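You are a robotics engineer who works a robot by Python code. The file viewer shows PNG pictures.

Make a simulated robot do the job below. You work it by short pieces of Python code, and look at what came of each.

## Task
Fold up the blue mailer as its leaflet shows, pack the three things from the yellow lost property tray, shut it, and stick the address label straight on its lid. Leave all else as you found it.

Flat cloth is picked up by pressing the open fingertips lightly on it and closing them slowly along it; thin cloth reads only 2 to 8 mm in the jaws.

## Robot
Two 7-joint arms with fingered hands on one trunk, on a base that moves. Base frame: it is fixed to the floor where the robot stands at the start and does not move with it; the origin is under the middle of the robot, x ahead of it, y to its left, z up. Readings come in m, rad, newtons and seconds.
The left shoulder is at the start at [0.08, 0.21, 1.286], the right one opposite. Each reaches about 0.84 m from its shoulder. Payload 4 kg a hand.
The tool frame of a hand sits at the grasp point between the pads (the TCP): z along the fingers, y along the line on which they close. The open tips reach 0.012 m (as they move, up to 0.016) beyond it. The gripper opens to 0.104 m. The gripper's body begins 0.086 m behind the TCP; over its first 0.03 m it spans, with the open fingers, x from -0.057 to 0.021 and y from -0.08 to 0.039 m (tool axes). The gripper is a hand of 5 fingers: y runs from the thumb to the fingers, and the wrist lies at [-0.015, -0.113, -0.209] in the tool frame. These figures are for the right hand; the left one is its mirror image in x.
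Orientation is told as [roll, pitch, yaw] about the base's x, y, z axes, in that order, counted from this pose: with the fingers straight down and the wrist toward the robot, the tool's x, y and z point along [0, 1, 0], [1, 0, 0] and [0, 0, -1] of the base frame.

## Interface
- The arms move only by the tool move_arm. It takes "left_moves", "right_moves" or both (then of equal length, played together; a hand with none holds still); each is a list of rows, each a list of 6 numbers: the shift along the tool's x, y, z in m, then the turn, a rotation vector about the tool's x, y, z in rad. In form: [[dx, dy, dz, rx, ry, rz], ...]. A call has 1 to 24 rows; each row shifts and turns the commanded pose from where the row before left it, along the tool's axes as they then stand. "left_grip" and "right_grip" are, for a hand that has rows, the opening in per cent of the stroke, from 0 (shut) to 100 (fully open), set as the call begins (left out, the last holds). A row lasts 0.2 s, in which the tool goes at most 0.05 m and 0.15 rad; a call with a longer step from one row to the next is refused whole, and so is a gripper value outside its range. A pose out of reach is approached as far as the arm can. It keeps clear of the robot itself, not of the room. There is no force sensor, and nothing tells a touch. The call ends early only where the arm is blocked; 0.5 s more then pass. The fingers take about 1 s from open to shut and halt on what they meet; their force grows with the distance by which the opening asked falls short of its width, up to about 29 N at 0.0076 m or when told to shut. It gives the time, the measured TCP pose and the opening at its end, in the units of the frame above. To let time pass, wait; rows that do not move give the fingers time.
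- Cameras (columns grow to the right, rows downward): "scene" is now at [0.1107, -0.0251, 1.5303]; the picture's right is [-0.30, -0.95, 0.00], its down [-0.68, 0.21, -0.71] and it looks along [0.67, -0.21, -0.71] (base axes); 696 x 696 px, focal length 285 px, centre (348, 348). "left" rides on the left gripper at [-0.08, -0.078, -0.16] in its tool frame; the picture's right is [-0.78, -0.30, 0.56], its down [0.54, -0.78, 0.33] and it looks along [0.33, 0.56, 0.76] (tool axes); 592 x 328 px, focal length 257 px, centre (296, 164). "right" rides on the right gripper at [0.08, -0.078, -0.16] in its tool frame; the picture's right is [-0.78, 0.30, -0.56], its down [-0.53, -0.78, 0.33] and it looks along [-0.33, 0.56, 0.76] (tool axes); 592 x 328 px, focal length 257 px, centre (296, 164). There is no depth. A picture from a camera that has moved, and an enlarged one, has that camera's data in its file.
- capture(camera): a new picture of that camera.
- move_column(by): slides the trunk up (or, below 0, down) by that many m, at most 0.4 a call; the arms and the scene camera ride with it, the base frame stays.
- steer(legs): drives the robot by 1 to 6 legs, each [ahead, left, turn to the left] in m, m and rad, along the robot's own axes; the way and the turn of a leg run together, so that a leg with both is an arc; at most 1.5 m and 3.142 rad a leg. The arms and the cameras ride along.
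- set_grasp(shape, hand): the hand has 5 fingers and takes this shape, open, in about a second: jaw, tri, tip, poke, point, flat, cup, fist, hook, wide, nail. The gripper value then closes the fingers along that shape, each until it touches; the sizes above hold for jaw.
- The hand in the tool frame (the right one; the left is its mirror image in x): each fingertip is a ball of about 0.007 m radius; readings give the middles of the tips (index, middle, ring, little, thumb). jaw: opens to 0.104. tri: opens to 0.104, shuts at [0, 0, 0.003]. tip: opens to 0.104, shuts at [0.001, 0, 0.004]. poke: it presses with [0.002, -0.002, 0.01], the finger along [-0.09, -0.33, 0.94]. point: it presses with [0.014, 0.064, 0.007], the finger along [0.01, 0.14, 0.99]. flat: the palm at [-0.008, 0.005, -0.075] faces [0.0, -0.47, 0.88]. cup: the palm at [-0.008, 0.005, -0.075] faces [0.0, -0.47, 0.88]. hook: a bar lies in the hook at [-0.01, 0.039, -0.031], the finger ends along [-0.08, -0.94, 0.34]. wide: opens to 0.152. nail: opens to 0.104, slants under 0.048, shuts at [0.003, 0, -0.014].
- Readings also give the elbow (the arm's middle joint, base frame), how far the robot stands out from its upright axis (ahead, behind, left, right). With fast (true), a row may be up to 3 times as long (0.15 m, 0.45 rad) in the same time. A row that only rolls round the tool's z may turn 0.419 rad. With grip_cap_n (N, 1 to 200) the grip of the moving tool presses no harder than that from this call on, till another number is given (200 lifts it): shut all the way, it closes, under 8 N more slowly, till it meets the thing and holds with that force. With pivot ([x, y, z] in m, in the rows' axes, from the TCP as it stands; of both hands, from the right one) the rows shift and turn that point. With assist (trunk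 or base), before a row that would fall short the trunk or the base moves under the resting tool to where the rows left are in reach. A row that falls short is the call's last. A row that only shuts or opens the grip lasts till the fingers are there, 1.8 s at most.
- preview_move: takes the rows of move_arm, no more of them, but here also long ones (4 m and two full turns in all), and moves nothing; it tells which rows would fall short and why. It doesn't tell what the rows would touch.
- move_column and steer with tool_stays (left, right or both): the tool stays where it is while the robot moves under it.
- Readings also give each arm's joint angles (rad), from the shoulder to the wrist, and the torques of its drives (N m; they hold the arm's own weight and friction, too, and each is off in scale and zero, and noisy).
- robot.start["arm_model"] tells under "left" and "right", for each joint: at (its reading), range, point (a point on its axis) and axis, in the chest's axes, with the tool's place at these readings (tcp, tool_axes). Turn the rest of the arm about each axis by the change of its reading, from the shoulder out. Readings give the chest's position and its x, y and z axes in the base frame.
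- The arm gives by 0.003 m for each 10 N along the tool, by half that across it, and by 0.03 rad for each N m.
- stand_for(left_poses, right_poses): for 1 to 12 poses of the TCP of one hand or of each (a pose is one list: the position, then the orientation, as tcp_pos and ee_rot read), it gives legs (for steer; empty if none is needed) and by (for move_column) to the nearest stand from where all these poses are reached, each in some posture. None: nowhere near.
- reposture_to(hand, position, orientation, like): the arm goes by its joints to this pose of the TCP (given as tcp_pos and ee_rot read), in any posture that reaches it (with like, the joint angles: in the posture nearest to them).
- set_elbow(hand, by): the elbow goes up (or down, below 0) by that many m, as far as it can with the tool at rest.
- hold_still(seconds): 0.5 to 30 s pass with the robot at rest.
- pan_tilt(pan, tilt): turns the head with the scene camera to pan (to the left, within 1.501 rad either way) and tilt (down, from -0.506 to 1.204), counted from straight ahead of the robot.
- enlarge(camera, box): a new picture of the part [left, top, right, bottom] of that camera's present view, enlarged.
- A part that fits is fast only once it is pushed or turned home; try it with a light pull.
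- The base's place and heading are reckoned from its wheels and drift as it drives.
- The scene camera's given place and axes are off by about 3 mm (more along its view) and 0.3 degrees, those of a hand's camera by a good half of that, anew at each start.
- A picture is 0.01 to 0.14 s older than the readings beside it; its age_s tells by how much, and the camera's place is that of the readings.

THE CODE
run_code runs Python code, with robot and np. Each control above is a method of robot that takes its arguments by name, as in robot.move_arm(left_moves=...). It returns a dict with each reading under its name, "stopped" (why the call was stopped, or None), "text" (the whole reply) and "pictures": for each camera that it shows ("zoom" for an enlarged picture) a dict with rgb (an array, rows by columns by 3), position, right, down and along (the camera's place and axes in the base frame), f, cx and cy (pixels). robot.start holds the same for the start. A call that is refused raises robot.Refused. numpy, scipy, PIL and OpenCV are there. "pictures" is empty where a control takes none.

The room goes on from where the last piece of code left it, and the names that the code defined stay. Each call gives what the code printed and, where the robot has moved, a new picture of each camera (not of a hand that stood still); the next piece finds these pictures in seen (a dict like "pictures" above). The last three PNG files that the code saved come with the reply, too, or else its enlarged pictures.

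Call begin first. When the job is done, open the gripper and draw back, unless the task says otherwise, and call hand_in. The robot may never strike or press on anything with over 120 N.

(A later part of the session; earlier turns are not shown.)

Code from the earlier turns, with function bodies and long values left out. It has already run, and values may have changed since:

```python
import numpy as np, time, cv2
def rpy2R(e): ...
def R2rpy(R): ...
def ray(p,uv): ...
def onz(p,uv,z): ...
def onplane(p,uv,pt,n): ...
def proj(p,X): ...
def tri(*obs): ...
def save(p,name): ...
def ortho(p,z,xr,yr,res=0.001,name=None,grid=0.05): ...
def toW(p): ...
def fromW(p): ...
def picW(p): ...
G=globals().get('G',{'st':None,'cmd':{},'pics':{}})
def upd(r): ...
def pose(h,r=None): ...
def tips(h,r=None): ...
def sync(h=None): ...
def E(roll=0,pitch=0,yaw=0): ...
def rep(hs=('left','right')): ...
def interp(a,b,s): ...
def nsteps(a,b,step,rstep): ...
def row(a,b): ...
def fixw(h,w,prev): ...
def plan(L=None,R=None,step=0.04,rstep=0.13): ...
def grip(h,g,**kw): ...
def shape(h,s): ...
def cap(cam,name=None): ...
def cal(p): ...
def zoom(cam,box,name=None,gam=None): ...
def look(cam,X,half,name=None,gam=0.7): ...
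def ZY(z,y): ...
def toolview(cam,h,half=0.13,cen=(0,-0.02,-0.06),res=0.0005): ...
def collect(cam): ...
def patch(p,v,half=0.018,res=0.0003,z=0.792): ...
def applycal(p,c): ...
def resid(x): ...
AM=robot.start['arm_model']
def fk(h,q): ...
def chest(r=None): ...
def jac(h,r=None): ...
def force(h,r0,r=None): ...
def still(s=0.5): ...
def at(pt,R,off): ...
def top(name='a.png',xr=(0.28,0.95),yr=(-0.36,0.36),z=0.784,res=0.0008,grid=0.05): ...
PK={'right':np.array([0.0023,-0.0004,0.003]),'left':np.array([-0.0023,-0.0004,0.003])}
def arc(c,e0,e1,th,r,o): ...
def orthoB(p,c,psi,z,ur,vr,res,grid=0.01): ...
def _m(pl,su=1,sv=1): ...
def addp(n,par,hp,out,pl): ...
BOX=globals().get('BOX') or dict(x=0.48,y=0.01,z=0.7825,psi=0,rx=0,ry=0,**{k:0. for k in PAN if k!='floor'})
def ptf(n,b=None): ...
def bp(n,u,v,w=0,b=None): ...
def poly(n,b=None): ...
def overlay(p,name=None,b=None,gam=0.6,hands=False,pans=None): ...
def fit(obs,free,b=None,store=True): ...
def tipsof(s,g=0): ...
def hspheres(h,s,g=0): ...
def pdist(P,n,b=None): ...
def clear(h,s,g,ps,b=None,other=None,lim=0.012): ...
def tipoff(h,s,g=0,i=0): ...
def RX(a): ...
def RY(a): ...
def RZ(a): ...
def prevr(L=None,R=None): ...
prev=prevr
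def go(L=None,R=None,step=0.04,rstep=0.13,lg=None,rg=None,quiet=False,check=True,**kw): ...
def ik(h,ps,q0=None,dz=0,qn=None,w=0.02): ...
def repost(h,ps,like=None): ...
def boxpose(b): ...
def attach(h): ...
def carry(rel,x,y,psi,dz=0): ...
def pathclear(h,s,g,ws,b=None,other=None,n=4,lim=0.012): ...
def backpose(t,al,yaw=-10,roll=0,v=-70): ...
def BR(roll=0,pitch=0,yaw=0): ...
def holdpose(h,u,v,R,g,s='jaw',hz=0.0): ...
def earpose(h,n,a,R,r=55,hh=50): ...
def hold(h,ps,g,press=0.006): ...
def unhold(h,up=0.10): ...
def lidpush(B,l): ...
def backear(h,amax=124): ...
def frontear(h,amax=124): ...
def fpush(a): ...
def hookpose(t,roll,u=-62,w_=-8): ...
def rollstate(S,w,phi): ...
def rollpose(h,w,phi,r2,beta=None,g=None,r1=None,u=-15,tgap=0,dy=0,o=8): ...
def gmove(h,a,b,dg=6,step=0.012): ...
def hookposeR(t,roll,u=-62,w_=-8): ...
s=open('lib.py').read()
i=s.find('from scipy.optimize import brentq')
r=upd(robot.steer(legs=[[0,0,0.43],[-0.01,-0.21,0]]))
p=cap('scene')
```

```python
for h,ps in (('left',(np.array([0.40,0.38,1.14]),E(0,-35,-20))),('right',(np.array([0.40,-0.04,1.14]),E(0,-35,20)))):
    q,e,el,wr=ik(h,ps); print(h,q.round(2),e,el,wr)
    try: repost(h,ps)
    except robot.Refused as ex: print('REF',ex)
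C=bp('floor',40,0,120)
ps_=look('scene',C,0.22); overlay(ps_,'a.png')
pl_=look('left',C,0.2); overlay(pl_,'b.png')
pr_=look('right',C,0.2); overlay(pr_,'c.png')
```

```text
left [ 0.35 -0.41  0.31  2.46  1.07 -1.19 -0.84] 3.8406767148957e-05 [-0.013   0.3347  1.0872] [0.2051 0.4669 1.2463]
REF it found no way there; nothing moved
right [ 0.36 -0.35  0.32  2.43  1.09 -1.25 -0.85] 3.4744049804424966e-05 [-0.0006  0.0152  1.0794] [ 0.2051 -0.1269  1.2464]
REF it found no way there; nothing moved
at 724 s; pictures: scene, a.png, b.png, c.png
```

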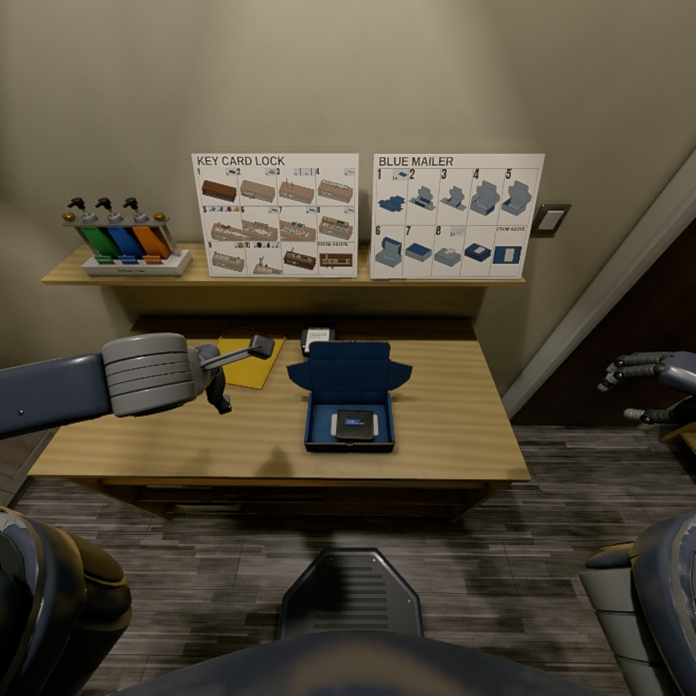

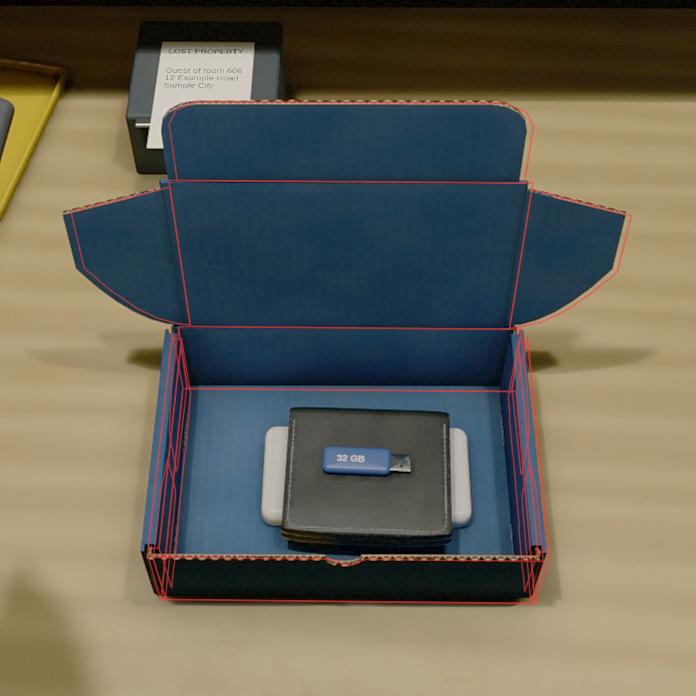

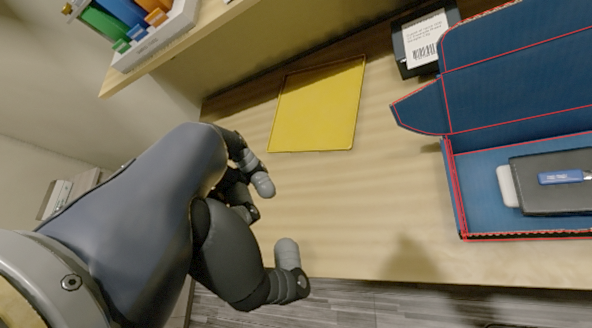

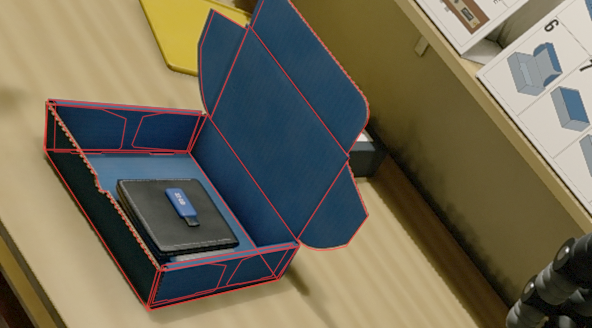

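```python
b=fit([(ps_,'lid',298.5,109,(160,181)),(ps_,'lid',298.5,-109,(529,181)),(ps_,'dL',269,172.5,(63,213)),(ps_,'dL',213,172.5,(75,268)),(ps_,'dR',269,-172.5,(626,213)),(ps_,'dR',213,-172.5,(613,271)),(ps_,'F',-149.5,117.3,(146,556)),(ps_,'F',-149.5,-117.3,(541,559)),(ps_,'lid',149,109,(183,324)),(ps_,'lid',149,-109,(507,328)),(ps_,'F',-139,0,(344,566))],['x','y','psi','lid'])
overlay(ps_,'a.png')
for h in ('left','right'): print(h, AM[h]['range'])
for n,u,v in(('lid',149,0),('lid',298.5,0),('tuck',365,0),('dL',240,172.5),('dR',240,-172.5)): print(n,bp(n,u,v))
```

```text
{'x': 0.521, 'y': 0.1719, 'psi': -1.2, 'lid': 2.7} res mm [1.5 1.6 1.  2.2 1.  1.3 1.3 1.2 2.1 2.2 1. ]
left [[-1.8675, 1.8675], [-1.15192, 2.16421], [-2.56563, 2.56563], [0.03491, 2.56563], [-2.86234, 2.86234], [-2.00713, 2.00713], [-3.00197, 3.00197]]
right [[-1.8675, 1.8675], [-1.15192, 2.16421], [-2.56563, 2.56563], [0.03491, 2.56563], [-2.86234, 2.86234], [-2.00713, 2.00713], [-3.00197, 3.00197]]
lid [0.6047 0.1701 0.8546]
lid [0.6128 0.17   1.0039]
tuck [0.6163 0.1699 1.0703]
dL [0.6132 0.3425 0.9455]
dR [ 0.606  -0.0024  0.9455]
at 724 s; pictures: a.png
```

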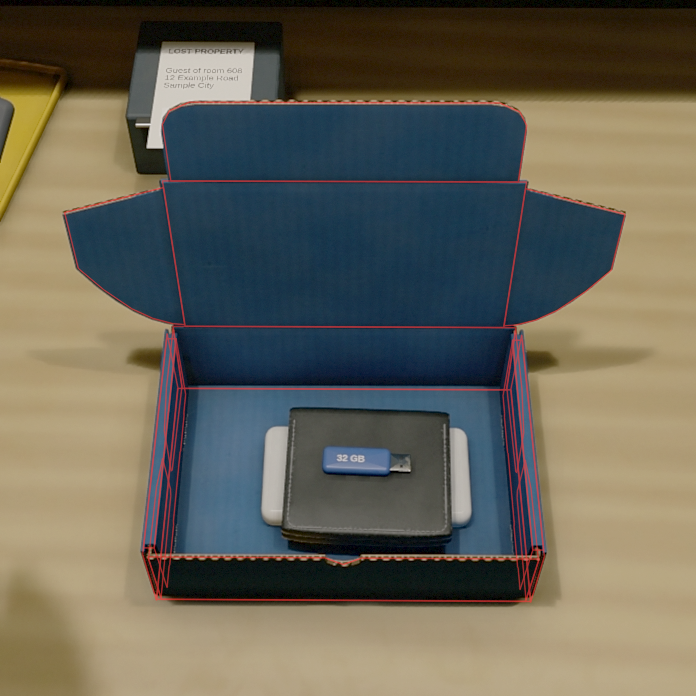

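```python
def HS(h,yaw,up=0,roll=0):
    # handshake pose: finger direction yaw (deg, box-relative, + = left), pitched up; roll + turns palm down
    a=np.radians(yaw+BOX['psi']); e=np.radians(up); z=np.array([np.cos(a)*np.cos(e),np.sin(a)*np.cos(e),np.sin(e)])
    side=np.array([np.sin(a),-np.cos(a),0])*(1 if h=='right' else -1); upv=np.array([0,0,1.])-z*z[2]; upv/=np.linalg.norm(upv)
    return ZY(z,side*np.cos(np.radians(roll))+upv*np.sin(np.radians(roll)))
VT=-50
bl=dict(BOX,B=87,lid=12)
b1=dict(bl,tuck=110)
for yaw,up,roll in((50,10,0),(55,0,0),(60,0,0),(60,-10,0),(55,10,15),(65,0,10)):
    Rr=HS('right',yaw,up,roll); pr=at(bp('lid',298.5-28,VT,8.5,bl),Rr,tipoff('right','point'))
    q,e,el,wr=ik('right',pr)
    print(yaw,up,roll,clear('right','point',0,pr,b1,lim=0.03),q.round(2),round(e,4),el,wr)
Rr=HS('right',60,0,0); pr=at(bp('lid',298.5-28,VT,8.5,bl),Rr,tipoff('right','point'))
for Rl in (BR(0,-10,-40),BR(0,-10,-60)):
  for lid,tk in((2.7,0),(12,30),(12,70),(12,110)):
    b=dict(bl,lid=lid,tuck=tk,B=84.2 if tk==0 else 87)
    pl=at(bp('tuck',298.5+50,VT,-8.5,b),Rl,PK['left']); q,e,el,wr=ik('left',pl)
    print(tk,clear('left','poke',0,pl,b,('right','point',0,pr),lim=0.04),q.round(2),round(e,4),el,wr)
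```

```text
50 10 0 {'F': 'palm 26', 'lid': 'f0tip 0', 'tuck': 'thtip -7'} [-0.24 -0.04 -0.27  1.03  0.44  0.78  1.3 ] 0.0 [ 0.0806 -0.0465  1.056 ] [0.3091 0.0814 0.9082]
55 0 0 {'lid': 'f0tip 0', 'tuck': 'f0 -8'} [-0.17 -0.14 -0.2   1.24  0.14  0.47  1.42] 0.0 [ 0.0498 -0.0478  1.0606] [0.3087 0.0519 0.9445]
60 0 0 {'lid': 'f0tip 0', 'tuck': 'thtip -8'} [-0.16 -0.14 -0.12  1.24 -0.25  0.47  1.78] 0.0 [ 0.0487 -0.0458  1.0607] [0.3157 0.0292 0.9445]
60 -10 0 {'lid': 'f0tip 0', 'tuck': 'f0 -9', 'dR': 'f0 29'} [-0.25 -0.18 -0.04  1.41 -0.43  0.22  1.87] 0.0 [ 0.0368 -0.0526  1.0637] [0.3147 0.0276 0.9816]
55 10 15 {'F': 'palm 3', 'lid': 'f0tip 0', 'tuck': 'thtip 3', 'eFR': 'wrist 14', 'SR': 'wrist 13', 'TR': 'palm 9', 'IR': 'palm 9'} [-0.25  0.08 -0.19  0.74  0.16  1.05  1.36] 0.0 [ 0.1147 -0.0368  1.0545] [0.3289 0.0567 0.8652]
65 0 10 {'lid': 'f0tip 0', 'tuck': 'th -6', 'SR': 'palm 30', 'TR': 'palm 30', 'dR': 'f0 26'} [-0.01 -0.06 -0.16  1.08  2.64 -0.73 -1.3 ] 0.0001 [ 0.0697 -0.0372  1.057 ] [0.3317 0.0035 0.915 ]
0 {'tuck': 'f0tip 1'} [-0.28  0.67 -0.11  1.31  0.32 -1.19 -0.31] 0.0 [0.2771 0.3382 1.1073] [0.5229 0.2303 1.2427]
30 {'tuck': 'f0tip 0'} [-0.29  0.47 -0.17  1.6   0.26 -1.25 -0.21] 0.0 [0.2271 0.3543 1.0784] [0.4518 0.2318 1.2361]
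70 {'tuck': 'f0tip 1', 'other': 'f0tip 16'} [-0.29  0.36 -0.2   1.64  0.24 -1.19 -0.2 ] 0.0 [0.1991 0.3635 1.0677] [0.4292 0.2323 1.2098]
110 {'lid': 'f2 21', 'tuck': 'f0tip 0', 'other': 'f0tip -16'} [-0.28  0.31 -0.2   1.58  0.24 -1.08 -0.23] 0.0 [0.185  0.3682 1.0635] [0.4289 0.2323 1.1751]
0 {'tuck': 'f0 -0'} [-0.24  0.77 -0.03  1.14  0.59 -1.3  -0.76] 0.0 [0.3015 0.3372 1.1254] [0.5667 0.2579 1.2427]
30 {'tuck': 'f0tip 0'} [-0.24  0.55 -0.1   1.46  0.57 -1.36 -0.65] 0.0 [0.2505 0.3527 1.0894] [0.4957 0.2594 1.2361]
70 {'tuck': 'f0tip 1', 'other': 'f0tip 16'} [-0.24  0.45 -0.12  1.52  0.56 -1.31 -0.65] 0.0 [0.2233 0.3605 1.0762] [0.4731 0.2599 1.2098]
110 {'lid': 'f2 21', 'tuck': 'f0tip 0', 'other': 'f0tip -16'} [-0.23  0.4  -0.12  1.46  0.57 -1.22 -0.71] 0.0 [0.2105 0.364  1.0713] [0.4727 0.2599 1.1751]
at 724 s; pictures: none, as the robot has not moved
```

```python
for VT,dd in((-75,32),(-80,36),(-70,40)):
  for yaw,up,roll in((55,10,0),(55,15,0),(60,10,5),(65,10,0),(70,5,0),(70,10,0)):
    Rr=HS('right',yaw,up,roll); pr=at(bp('lid',298.5-dd,VT,8.5,bl),Rr,tipoff('right','point'))
    q,e,el,wr=ik('right',pr)
    print(VT,dd,yaw,up,roll,clear('right','point',0,pr,b1,lim=0.03),q.round(2),round(e,4))
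```

```text
-75 32 55 10 0 {'F': 'palm 22', 'lid': 'f0tip 0', 'tuck': 'th -4', 'eFR': 'palm 25', 'SR': 'palm 21', 'TR': 'palm 21', 'IR': 'palm 21', 'dR': 'f0 17'} [-0.15 -0.08 -0.16  1.05  0.01  0.74  1.66] 0.0
-75 32 55 15 0 {'F': 'palm 11', 'lid': 'f0tip 1', 'tuck': 'th -2', 'eFR': 'palm 16', 'SR': 'palm 14', 'TR': 'palm 12', 'IR': 'palm 12', 'dR': 'f0 18'} [-0.16 -0.03 -0.17  0.93  0.06  0.87  1.68] 0.0
-75 32 60 10 5 {'F': 'palm 14', 'lid': 'f0tip 1', 'tuck': 'th -1', 'eFR': 'palm 17', 'SR': 'palm 13', 'TR': 'palm 13', 'IR': 'palm 15', 'dR': 'f0 16'} [-0.11 -0.03 -0.11  0.95 -0.22  0.86  1.78] 0.0
-75 32 65 10 0 {'F': 'palm 25', 'lid': 'f0tip 1', 'tuck': 'th -5', 'eFR': 'palm 28', 'SR': 'palm 24', 'TR': 'palm 24', 'IR': 'palm 27', 'dR': 'f0 14'} [ 0.01 -0.06 -0.12  1.03  2.63 -0.81 -1.05] 0.0
-75 32 70 5 0 {'lid': 'f0tip 1', 'tuck': 'th -6', 'dR': 'f0 12'} [ 0.06 -0.07 -0.05  1.11  2.31 -0.81 -0.83] 0.0
-75 32 70 10 0 {'lid': 'f0tip 1', 'tuck': 'th -4', 'SR': 'palm 29', 'TR': 'palm 29', 'dR': 'f0 12'} [ 0.02 -0.03 -0.04  1.01  2.43 -0.89 -0.89] 0.0
-80 36 55 10 0 {'F': 'palm 18', 'lid': 'f0tip 0', 'tuck': 'th -1', 'eFR': 'palm 21', 'SR': 'palm 17', 'TR': 'palm 17', 'IR': 'palm 18', 'dR': 'f0 14'} [-0.14 -0.07 -0.15  1.03 -0.02  0.76  1.68] 0.0
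-80 36 55 15 0 {'F': 'palm 7', 'lid': 'f0tip 1', 'tuck': 'th 2', 'eFR': 'palm 11', 'SR': 'palm 8', 'TR': 'palm 8', 'IR': 'palm 8', 'dR': 'f0 14'} [-0.16 -0.02 -0.16  0.91  0.04  0.89  1.7 ] 0.0
-80 36 60 10 5 {'F': 'palm 13', 'lid': 'f0tip 1', 'tuck': 'th 3', 'eFR': 'palm 15', 'SR': 'palm 11', 'TR': 'palm 11', 'IR': 'palm 14', 'dR': 'f0 12'} [-0.1  -0.03 -0.1   0.93 -0.24  0.88  1.8 ] 0.0
-80 36 65 10 0 {'F': 'palm 25', 'lid': 'f0tip 1', 'tuck': 'th -1', 'eFR': 'palm 27', 'SR': 'palm 23', 'TR': 'palm 23', 'IR': 'palm 27', 'dR': 'f0 11'} [ 0.01 -0.05 -0.1   1.01  2.61 -0.84 -1.04] 0.0
-80 36 70 5 0 {'lid': 'f0tip 1', 'tuck': 'th -1', 'dR': 'f0 9'} [ 0.06 -0.06 -0.04  1.08  2.3  -0.83 -0.82] 0.0
-80 36 70 10 0 {'lid': 'f0tip 1', 'tuck': 'th 1', 'SR': 'palm 29', 'TR': 'palm 29', 'dR': 'f0 9'} [ 0.02 -0.02 -0.02  0.98  2.42 -0.92 -0.89] 0.0
-70 40 55 10 0 {'F': 'palm 14', 'lid': 'f0tip 0', 'tuck': 'th 3', 'eFR': 'palm 17', 'SR': 'palm 15', 'TR': 'palm 13', 'IR': 'palm 13', 'dR': 'f0 21'} [-0.16 -0.05 -0.17  0.99  0.05  0.77  1.63] 0.0
-70 40 55 15 0 {'F': 'palm 3', 'lid': 'f0tip 1', 'tuck': 'th 6', 'eFR': 'palm 10', 'SR': 'palm 9', 'TR': 'palm 6', 'IR': 'palm 6', 'dR': 'f0 21'} [-0.18  0.   -0.18  0.88  0.1   0.9   1.65] 0.0
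-70 40 60 10 5 {'F': 'palm 5', 'lid': 'f0tip 1', 'tuck': 'th 7', 'eFR': 'palm 8', 'SR': 'palm 4', 'TR': 'palm 5', 'IR': 'palm 6', 'dR': 'f0 19'} [-0.12 -0.01 -0.12  0.9  -0.18  0.88  1.75] 0.0
-70 40 65 10 0 {'F': 'palm 16', 'lid': 'f0tip 1', 'tuck': 'th 3', 'eFR': 'palm 19', 'SR': 'palm 14', 'TR': 'palm 15', 'IR': 'palm 18', 'dR': 'f0 17'} [-0.02 -0.04 -0.11  0.98  2.68 -0.83 -1.09] 0.0
-70 40 70 5 0 {'lid': 'f0tip 1', 'tuck': 'th -0', 'SR': 'palm 30', 'TR': 'palm 30', 'dR': 'f0 14'} [ 0.03 -0.05 -0.06  1.06  2.35 -0.81 -0.87] 0.0
-70 40 70 10 0 {'F': 'palm 23', 'lid': 'f0tip 1', 'tuck': 'th 3', 'eFR': 'palm 25', 'SR': 'palm 20', 'TR': 'palm 20', 'IR': 'palm 24', 'dR': 'f0 14'} [-0.01 -0.01 -0.03  0.96  2.47 -0.9  -0.93] 0.0
at 724 s; pictures: none, as the robot has not moved
```

```python
shape('right','point'); shape('left','poke')
for h,ps in (('right',(np.array([0.46,-0.14,1.10]),HS('right',45,-15,0))),('left',(np.array([0.46,0.50,1.15]),BR(0,-30,-20)))):
    q,e,el,wr=ik(h,ps); print(h,q.round(2),e,el,wr)
    try: repost(h,ps)
    except robot.Refused as ex: print('REF',ex); print(prev(**{h[0].upper():[ps]}))
print(toW(G['st']['left_elbow']),toW(G['st']['right_elbow']))
```

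```text
right [ 0.44 -0.24  0.4   1.97  1.29 -0.99  0.2 ] 1.952366174162723e-05 [0.0319 0.0112 1.068 ] [ 0.2329 -0.2007  1.1397]
right p [ 0.4608 -0.1399  1.0983] rpy [ 75.   -0.1 -46.4] err mm [ 0.8  0.1 -1.7] deg 0.2 gap 0.0 point q [-0.07 -0.35  0.76  1.98  1.38 -0.81  0.25]
left [ 0.49  0.25  0.47  2.07  1.01 -1.71 -0.84] 1.450433163736269e-05 [0.1697 0.404  1.0614] [0.2763 0.5873 1.2745]
REF it found no way there; nothing moved
every row is in reach
[0.2443 0.6563 1.3763] [-0.0072 -0.029   1.0793]
at 731 s; pictures: scene, right, left
```

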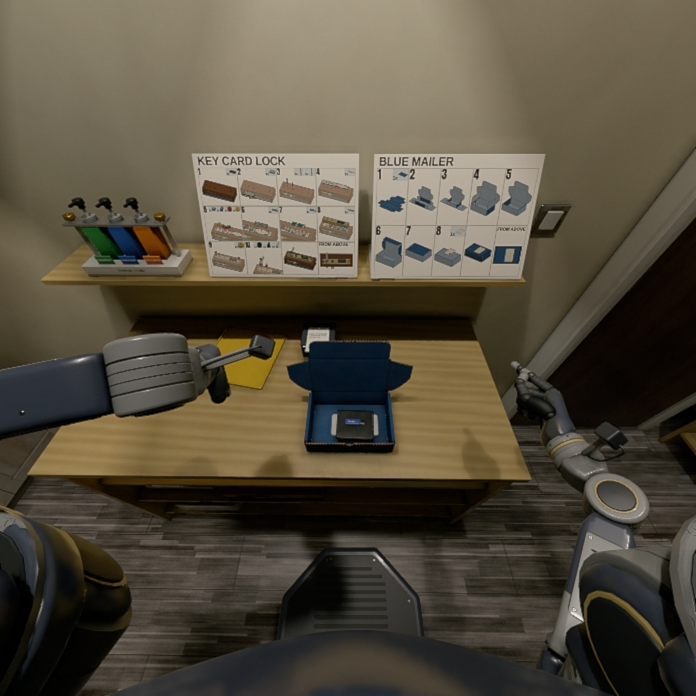

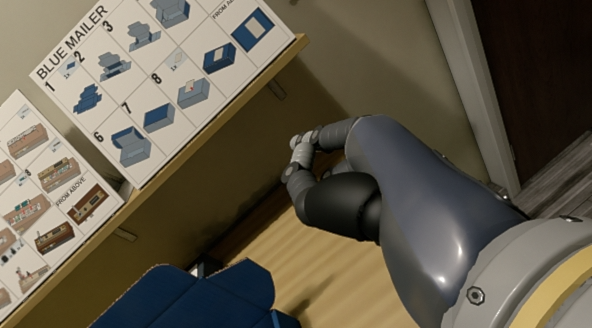

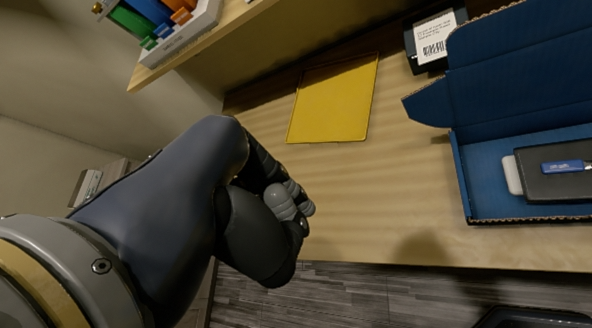

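```python
go(L=[(np.array([0.50,0.40,1.15]),BR(0,-30,-25))])
print(toW(G['st']['left_elbow']))
r=upd(robot.set_elbow(hand='left',by=-0.15)); rep(['left']); print(toW(G['st']['left_elbow']), r['stopped'])
```

```text
left p [0.5011 0.4002 1.1492] rpy [ -0.3 -30.2 -26.1] err mm [ 1.1  0.2 -0.8] deg 0.4 gap 0.0 poke q [ 1.58  1.52 -1.92  2.13  0.56 -0.19  0.83]
[0.0966 0.6817 1.3441]
left p [0.5001 0.3991 1.1499] rpy [ -0.5 -30.3 -26. ] err mm [ 0.1 -0.9 -0.1] deg 0.5 gap 0.0 poke q [ 1.7   1.02 -1.66  2.13  1.12 -0.61 -0.07]
[0.0638 0.6353 1.1976] None
at 735 s; pictures: scene, left
```

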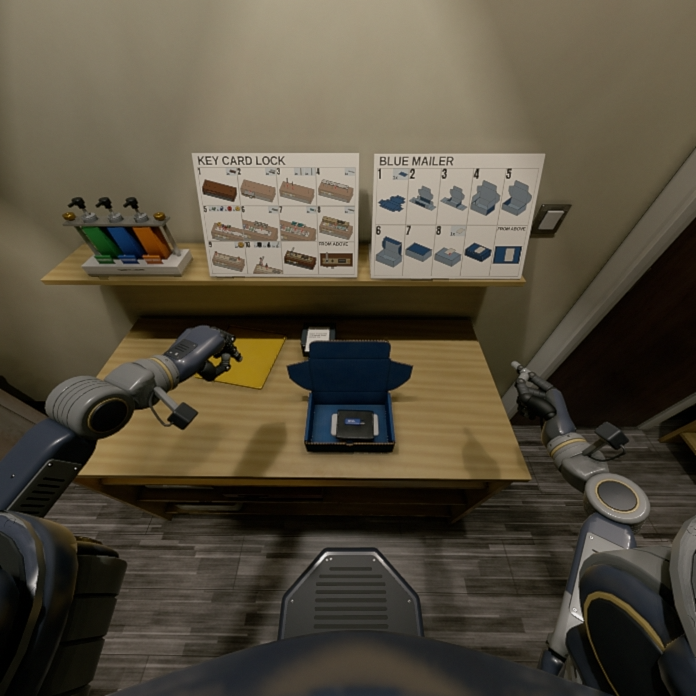

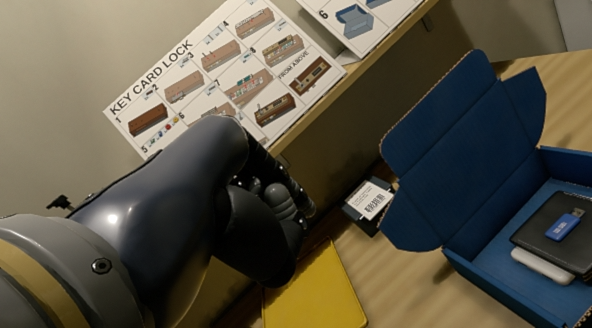

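```python
r=upd(robot.set_elbow(hand='left',by=-0.10)); rep(['left']); print(toW(G['st']['left_elbow']), r['stopped'])
print(G['st']['right_fingertips'],G['st']['left_fingertips'])
Rr=HS('right',62,12,0); PT=tipoff('right','point')
pr=at(bp('lid',298.5-36,-76,8.5,bl),Rr,PT)
print(clear('right','point',0,pr,BOX,lim=0.03),clear('right','point',0,pr,b1,lim=0.03))
w0=(pr[0]+[-0.05,-0.10,0.04],HS('right',58,5,0))
ws=[G['cmd']['right'],w0,pr]
pathclear('right','point',0,ws,lim=0.02)
print(prev(R=[w0,pr]))
go(R=[w0])
```

```text
left p [0.5005 0.3995 1.1499] rpy [ -0.2 -30.2 -26.1] err mm [ 0.5 -0.5 -0.1] deg 0.3 gap 0.0 poke q [ 1.67  0.57 -1.39  2.13  1.06 -1.02 -0.35]
[0.0821 0.5394 1.0998] None
[[0.0134, 0.0588, 0.0033], [-0.0098, -0.0074, -0.056], [-0.025, -0.0099, -0.0624], [-0.0373, -0.0081, -0.0674], [0.0183, 0.0308, -0.0275]] [[-0.0029, 0.0009, 0.003], [0.0082, -0.0045, -0.0465], [0.0249, -0.0074, -0.0545], [0.0371, -0.008, -0.0617], [-0.0057, -0.0036, -0.0407]]
{'F': 'palm 15', 'lid': 'f0tip 28', 'eFR': 'palm 18', 'SR': 'palm 13', 'TR': 'palm 14', 'IR': 'palm 16'} {'F': 'palm 15', 'lid': 'f0tip 1', 'tuck': 'th 0', 'eFR': 'palm 18', 'SR': 'palm 13', 'TR': 'palm 14', 'IR': 'palm 16', 'dR': 'f0 14'}
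  seg 1 1.0 {'F': 'palm 15', 'eFR': 'palm 18', 'SR': 'palm 13', 'TR': 'palm 14', 'IR': 'palm 16'}
every row is in reach
right p [0.4703 0.0253 0.9895] rpy [ 94.9  -0.1 -33.2] err mm [-2.   1.4 -1.9] deg 0.1 gap 0.0 point q [ 0.16 -0.33  0.09  1.42  2.26 -0.81 -0.74]
at 738 s; pictures: scene, right
```

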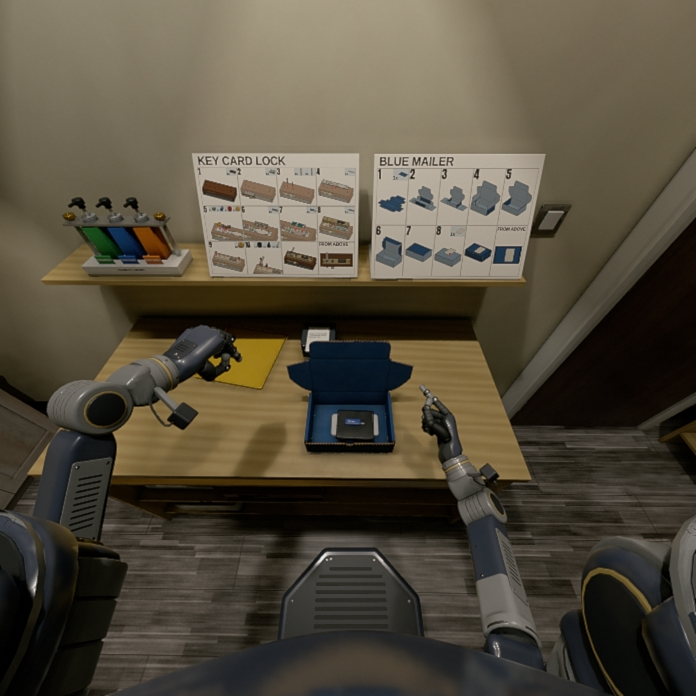

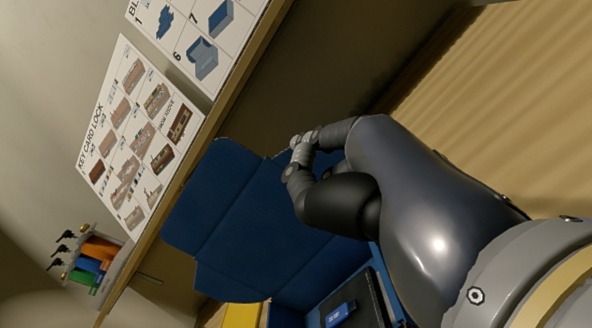

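```python
go(R=[pr],step=0.02)
Rl=BR(0,-10,-35); VL=-58
pl0=at(bp('tuck',298.5+50,VL,-8.5-8,BOX),Rl,PK['left'])
ws=[G['cmd']['left'],(pl0[0]+[0,0,0.07],Rl),pl0]
pathclear('left','poke',0,ws,other=('right','point',0,pr),lim=0.02)
go(L=ws[1:2]); go(L=[pl0],step=0.015)
print(tips('left')[0],tips('right')[0])
p=look('scene',C,0.22); overlay(p,'a.png')
```

```text
right p [0.5233 0.1238 0.9512] rpy [101.7   0.2 -29.5] err mm [ 1.  -0.2 -0.2] deg 0.5 gap 0.0 point q [ 0.2  -0.06 -0.35  0.99  2.79 -0.83 -1.18]
  seg 1 0.5 {'tuck': 'f0tip 16'}
  seg 1 0.75 {'tuck': 'f0tip 8'}
  seg 1 1.0 {'tuck': 'th 3'}
left p [0.632  0.1108 1.1245] rpy [ -0.3 -10.1 -36.3] err mm [ 0.  -2.7 -1.5] deg 0.3 gap 0.0 poke q [ 0.2   1.09 -1.08  1.36  0.71 -1.1   0.34]
left p [0.6317 0.1148 1.0562] rpy [ -0.3 -10.2 -36.3] err mm [-0.3  1.3  0.2] deg 0.4 gap 0.0 poke q [ 0.22  0.96 -1.15  1.31  0.64 -0.96  0.32]
[0.6311 0.1116 1.0534] [0.5731 0.0956 0.9636]
at 745 s; pictures: scene, right, left, a.png
```

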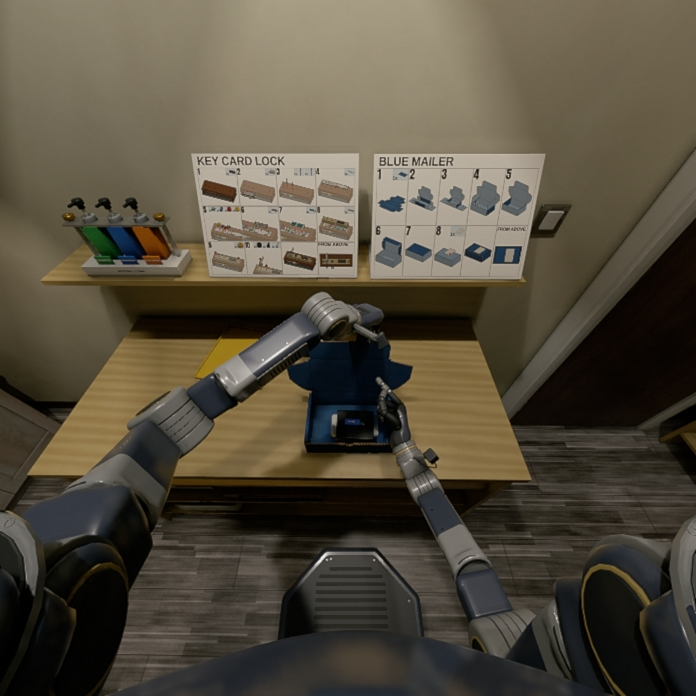

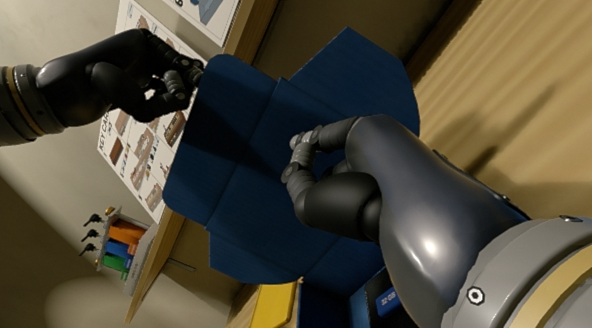

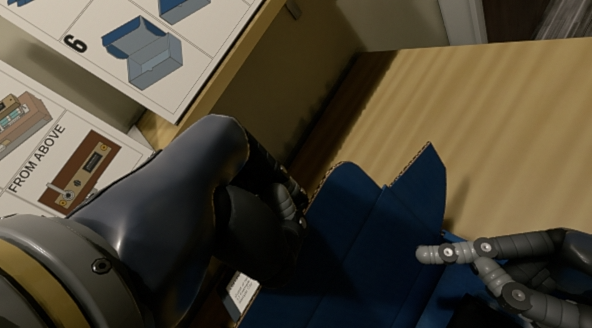

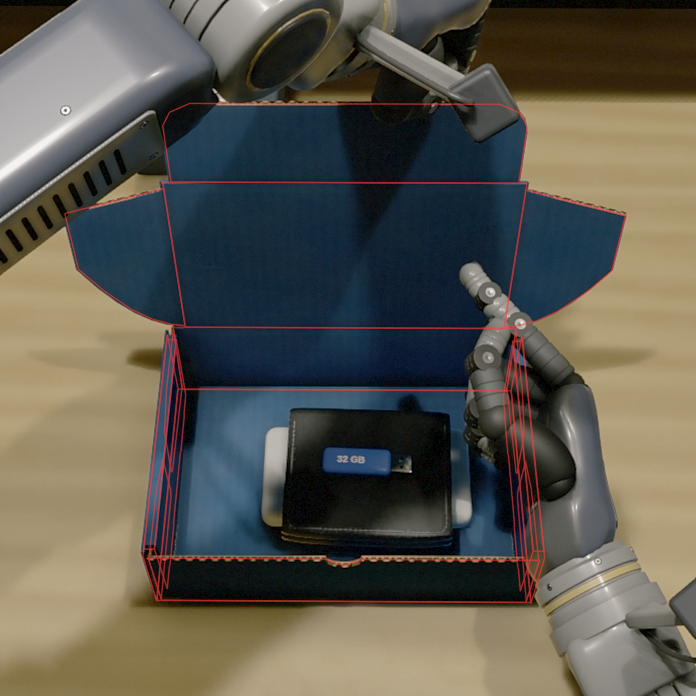

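```python
def tk(t,b=bl,r=50): return at(bp('tuck',298.5+r,VL,-8.5,dict(b,tuck=t)),Rl,PK['left'])
r0=G['st']
go(L=[at(bp('tuck',298.5+50,VL,-8.5,BOX),Rl,PK['left']),tk(4),tk(15),tk(27),tk(40),tk(50)],step=0.008)
print(force('left',r0).round(1),force('right',r0).round(1),tips('left')[0],tips('right')[0],G['st']['right_fingertips'][0],G['st']['left_fingertips'][0])
bb=dict(bl,tuck=50)
p=look('scene',C,0.22); overlay(p,'a.png',bb)
p=cap('right'); overlay(p,'b.png',bb)
p=cap('left'); overlay(p,'c.png',bb)
```

```text
left p [0.5411 0.1147 1.041 ] rpy [ -0.2 -10.4 -36. ] err mm [ 1.6 -0.8  2.4] deg 0.5 gap 0.0 poke q [ 0.37  0.77 -1.28  1.65  0.41 -1.08  0.48]
[-3.4 -1.2 -5.5] [5.8 0.6 3.3] [0.5422 0.1113 1.038 ] [0.5716 0.0924 0.9606] [0.0123, 0.0618, 0.0004] [-0.002, 0.0023, 0.0035]
at 748 s; pictures: scene, right, left, a.png, b.png, c.png
```

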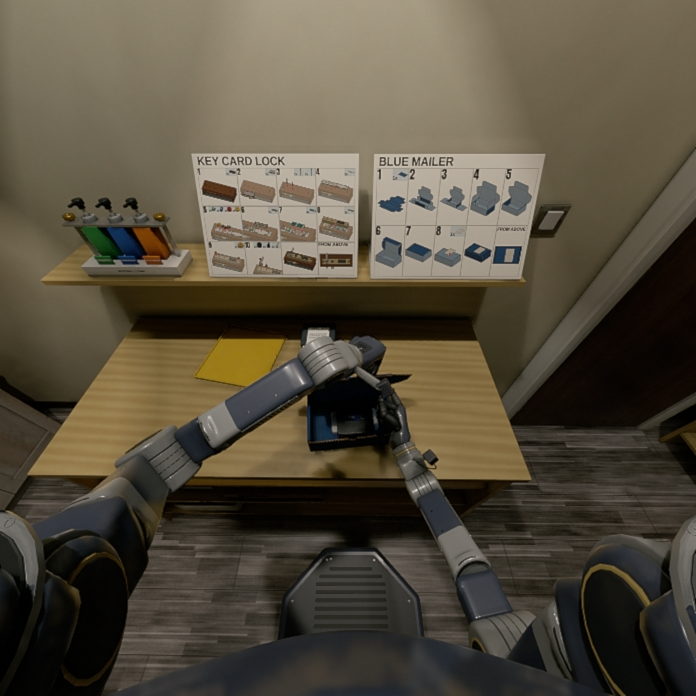

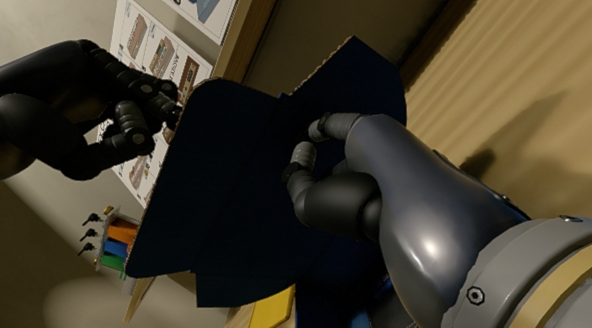

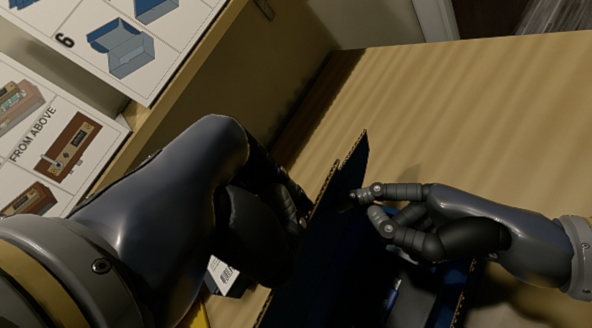

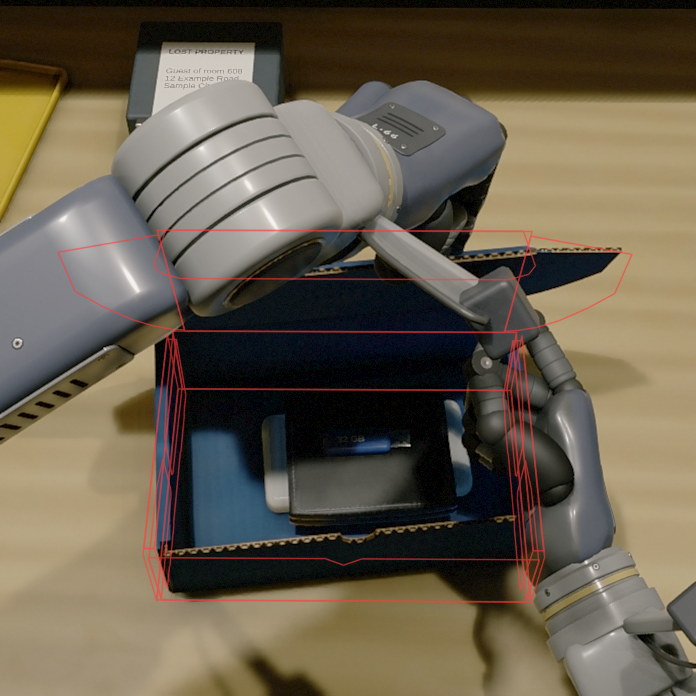

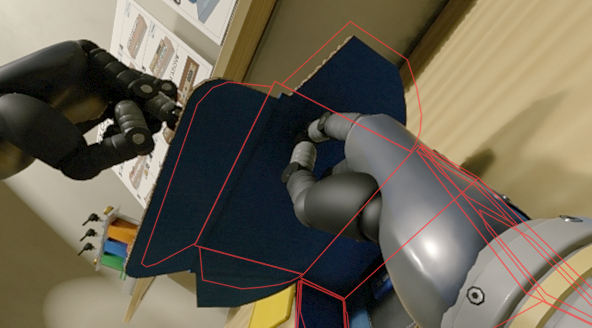

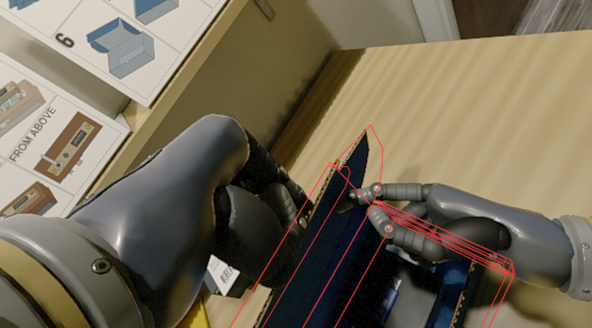

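```python
ps_=look('scene',C,0.22); pr_=zoom('right',[100,10,640-48,328-46],'b.png',0.5); pr0=cap('right'); pl0_=cap('left')
obs=[(ps_,'F',-149.5,117.3,(165,553)),(ps_,'F',-139,0,(356,541)),(ps_,'dR',269,-172.5,(621,249)),
(pr0,'dR',269,-172.5,(354,36)),(pr0,'lid',298.5,-109,(290,95)),(pr0,'dL',269,172.5,(197,307)),(pr0,'lid',298.5,109,(190,271)),(pr0,'tuck',358,99,(127,272)),(pr0,'tuck',358,-99,(205,80)),(pl0_,'dR',269,-172.5,(366,129))]
b2=fit(obs,['x','y','psi','lid','tuck','B'],b=dict(bl,tuck=30),store=False)
overlay(ps_,'a.png',b2); overlay(pr0,'b.png',b2,gam=0.45); overlay(pl0_,'c.png',b2,gam=0.45)
for h in('left','right'):
    for n in('lid','tuck'):
        R_,t_=ptf(n,b2); print(h,n,((tips(h)[0]-t_)@R_*1000).round(1))
```

```text
{'x': 0.5364, 'y': 0.1717, 'psi': 5.5, 'lid': 26.4, 'tuck': 10.0, 'B': 86.7} res mm [0.5 1.6 2.1 1.5 5.6 1.2 1.8 2.6 2.5 3. ]
left lid [349.1 -60.6   2.7]
left tuck [348.8 -60.6  -6.2]
right lid [267.2 -82.3   7.6]
right tuck [269.  -82.3  13. ]
at 748 s; pictures: a.png, b.png, c.png
```

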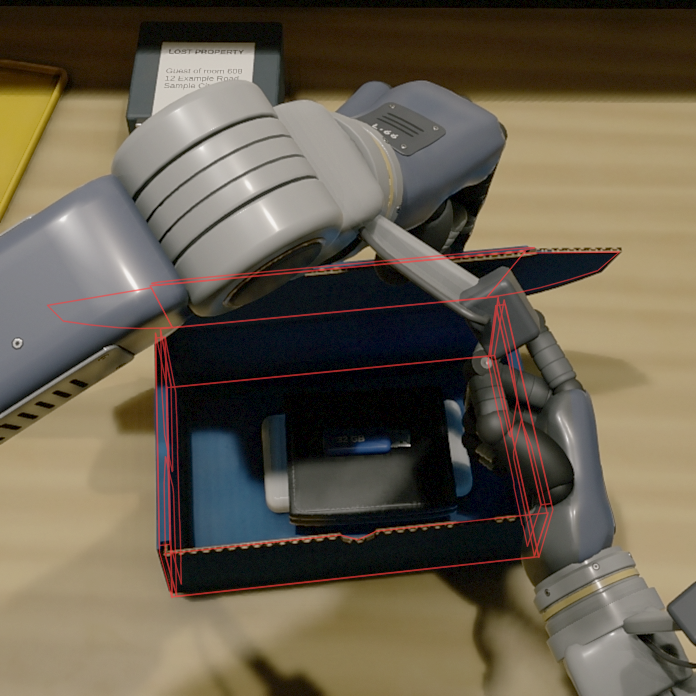

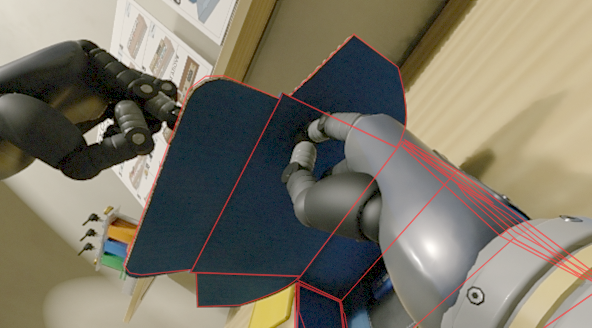

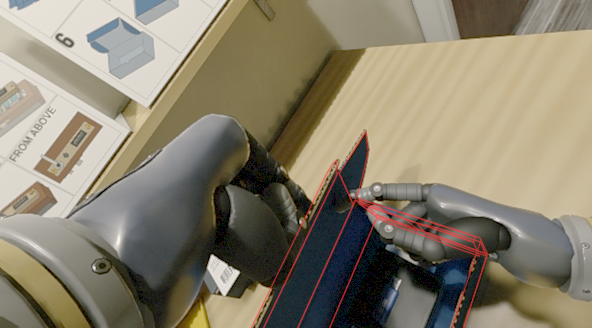

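```python
print(clear('left','poke',0,pose('left'),b2,lim=0.03)); print(clear('right','point',0,pose('right'),b2,lim=0.03))
def gtorque(h,r): 
    return np.array(r[h+'_joint torques'])
print(gtorque('left',r0),gtorque('left',G['st'])); print(gtorque('right',r0),gtorque('right',G['st']))
zoom('right',[90,40,350,184],'a.png',0.4); zoom('left',[250,120,450,231],'b.png',0.4); zoom('right',[200,184,460,328],'c.png',0.4)
```

```text
{'tuck': 'f0tip -4'}
{'F': 'palm 14', 'lid': 'f0tip 0', 'tuck': 'f0tip 22', 'eFR': 'palm 17', 'SR': 'palm 14', 'TR': 'palm 15', 'IR': 'palm 15', 'dR': 'f0 15'}
[-0.32 12.68  5.08  3.59 -0.07  0.87 -0.13] [-1.09  7.71  2.7   3.83  0.61  0.24 -0.11]
[ 0.39  4.78 -0.25  3.75  0.19 -1.5  -0.11] [ 1.5   8.62  0.32  5.31  0.68 -1.88 -0.08]
at 748 s; pictures: a.png, b.png, c.png
```

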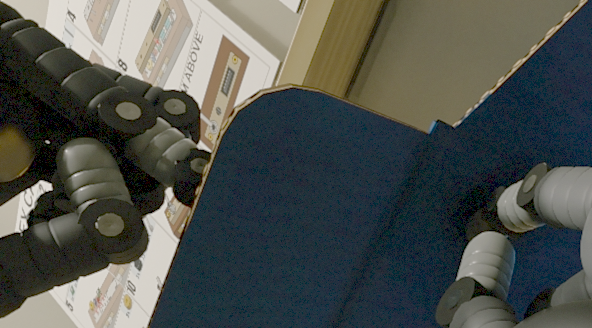

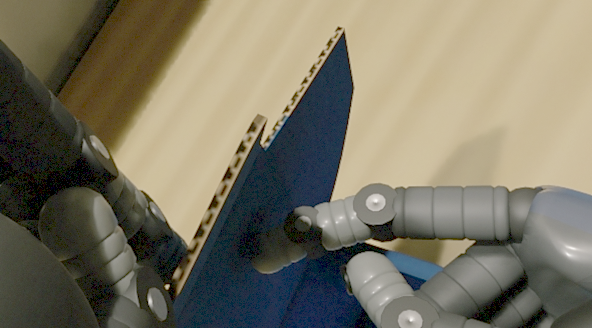

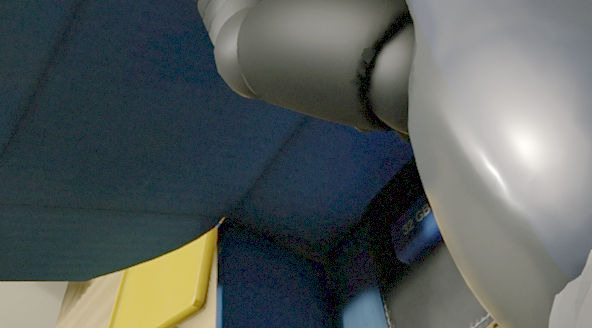

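```python
BOX.update(b2)
rA=G['st']
def tkb(b,v,r=50,off=0): return at(bp('tuck',298.5+r,v,-8.5-off,b),Rl,PK['left'])
go(L=[tkb(dict(BOX,tuck=3,lid=22),-60),tkb(dict(BOX,tuck=0,lid=15),-60)],step=0.006)
print('R force change',force('right',rA).round(1),force('right',r0).round(1))
go(L=[tkb(dict(BOX,tuck=0,lid=8,B=85),-60),tkb(dict(BOX,tuck=0,lid=3,B=84),-60,off=3)],step=0.008)
print('R force change',force('right',rA).round(1),force('right',r0).round(1))
ps_=look('scene',C,0.22); pr0=cap('right'); pl0_=cap('left')
b3=dict(BOX,tuck=0,lid=8,B=85)
overlay(ps_,'a.png',b3); overlay(pr0,'b.png',b3,gam=0.45); overlay(pl0_,'c.png',b3,gam=0.45)
```

```text
left p [0.5927 0.1173 1.0563] rpy [ -0.2 -10.  -36.2] err mm [ 0.8 -1.2  1.3] deg 0.2 gap 0.0 poke q [ 0.29  0.89 -1.19  1.48  0.55 -1.03  0.39]
R force change [-6.6 -0.9 -3.3] [-0.8 -0.4  0. ]
left p [0.6509 0.1236 1.0573] rpy [ -0.2 -10.  -36.2] err mm [ 2.  -0.3  1. ] deg 0.2 gap 0.0 poke q [ 0.22  1.   -1.14  1.24  0.7  -0.92  0.26]
R force change [-6.3 -0.7 -3.3] [-0.5 -0.1 -0. ]
at 753 s; pictures: scene, right, left, a.png, b.png, c.png
```

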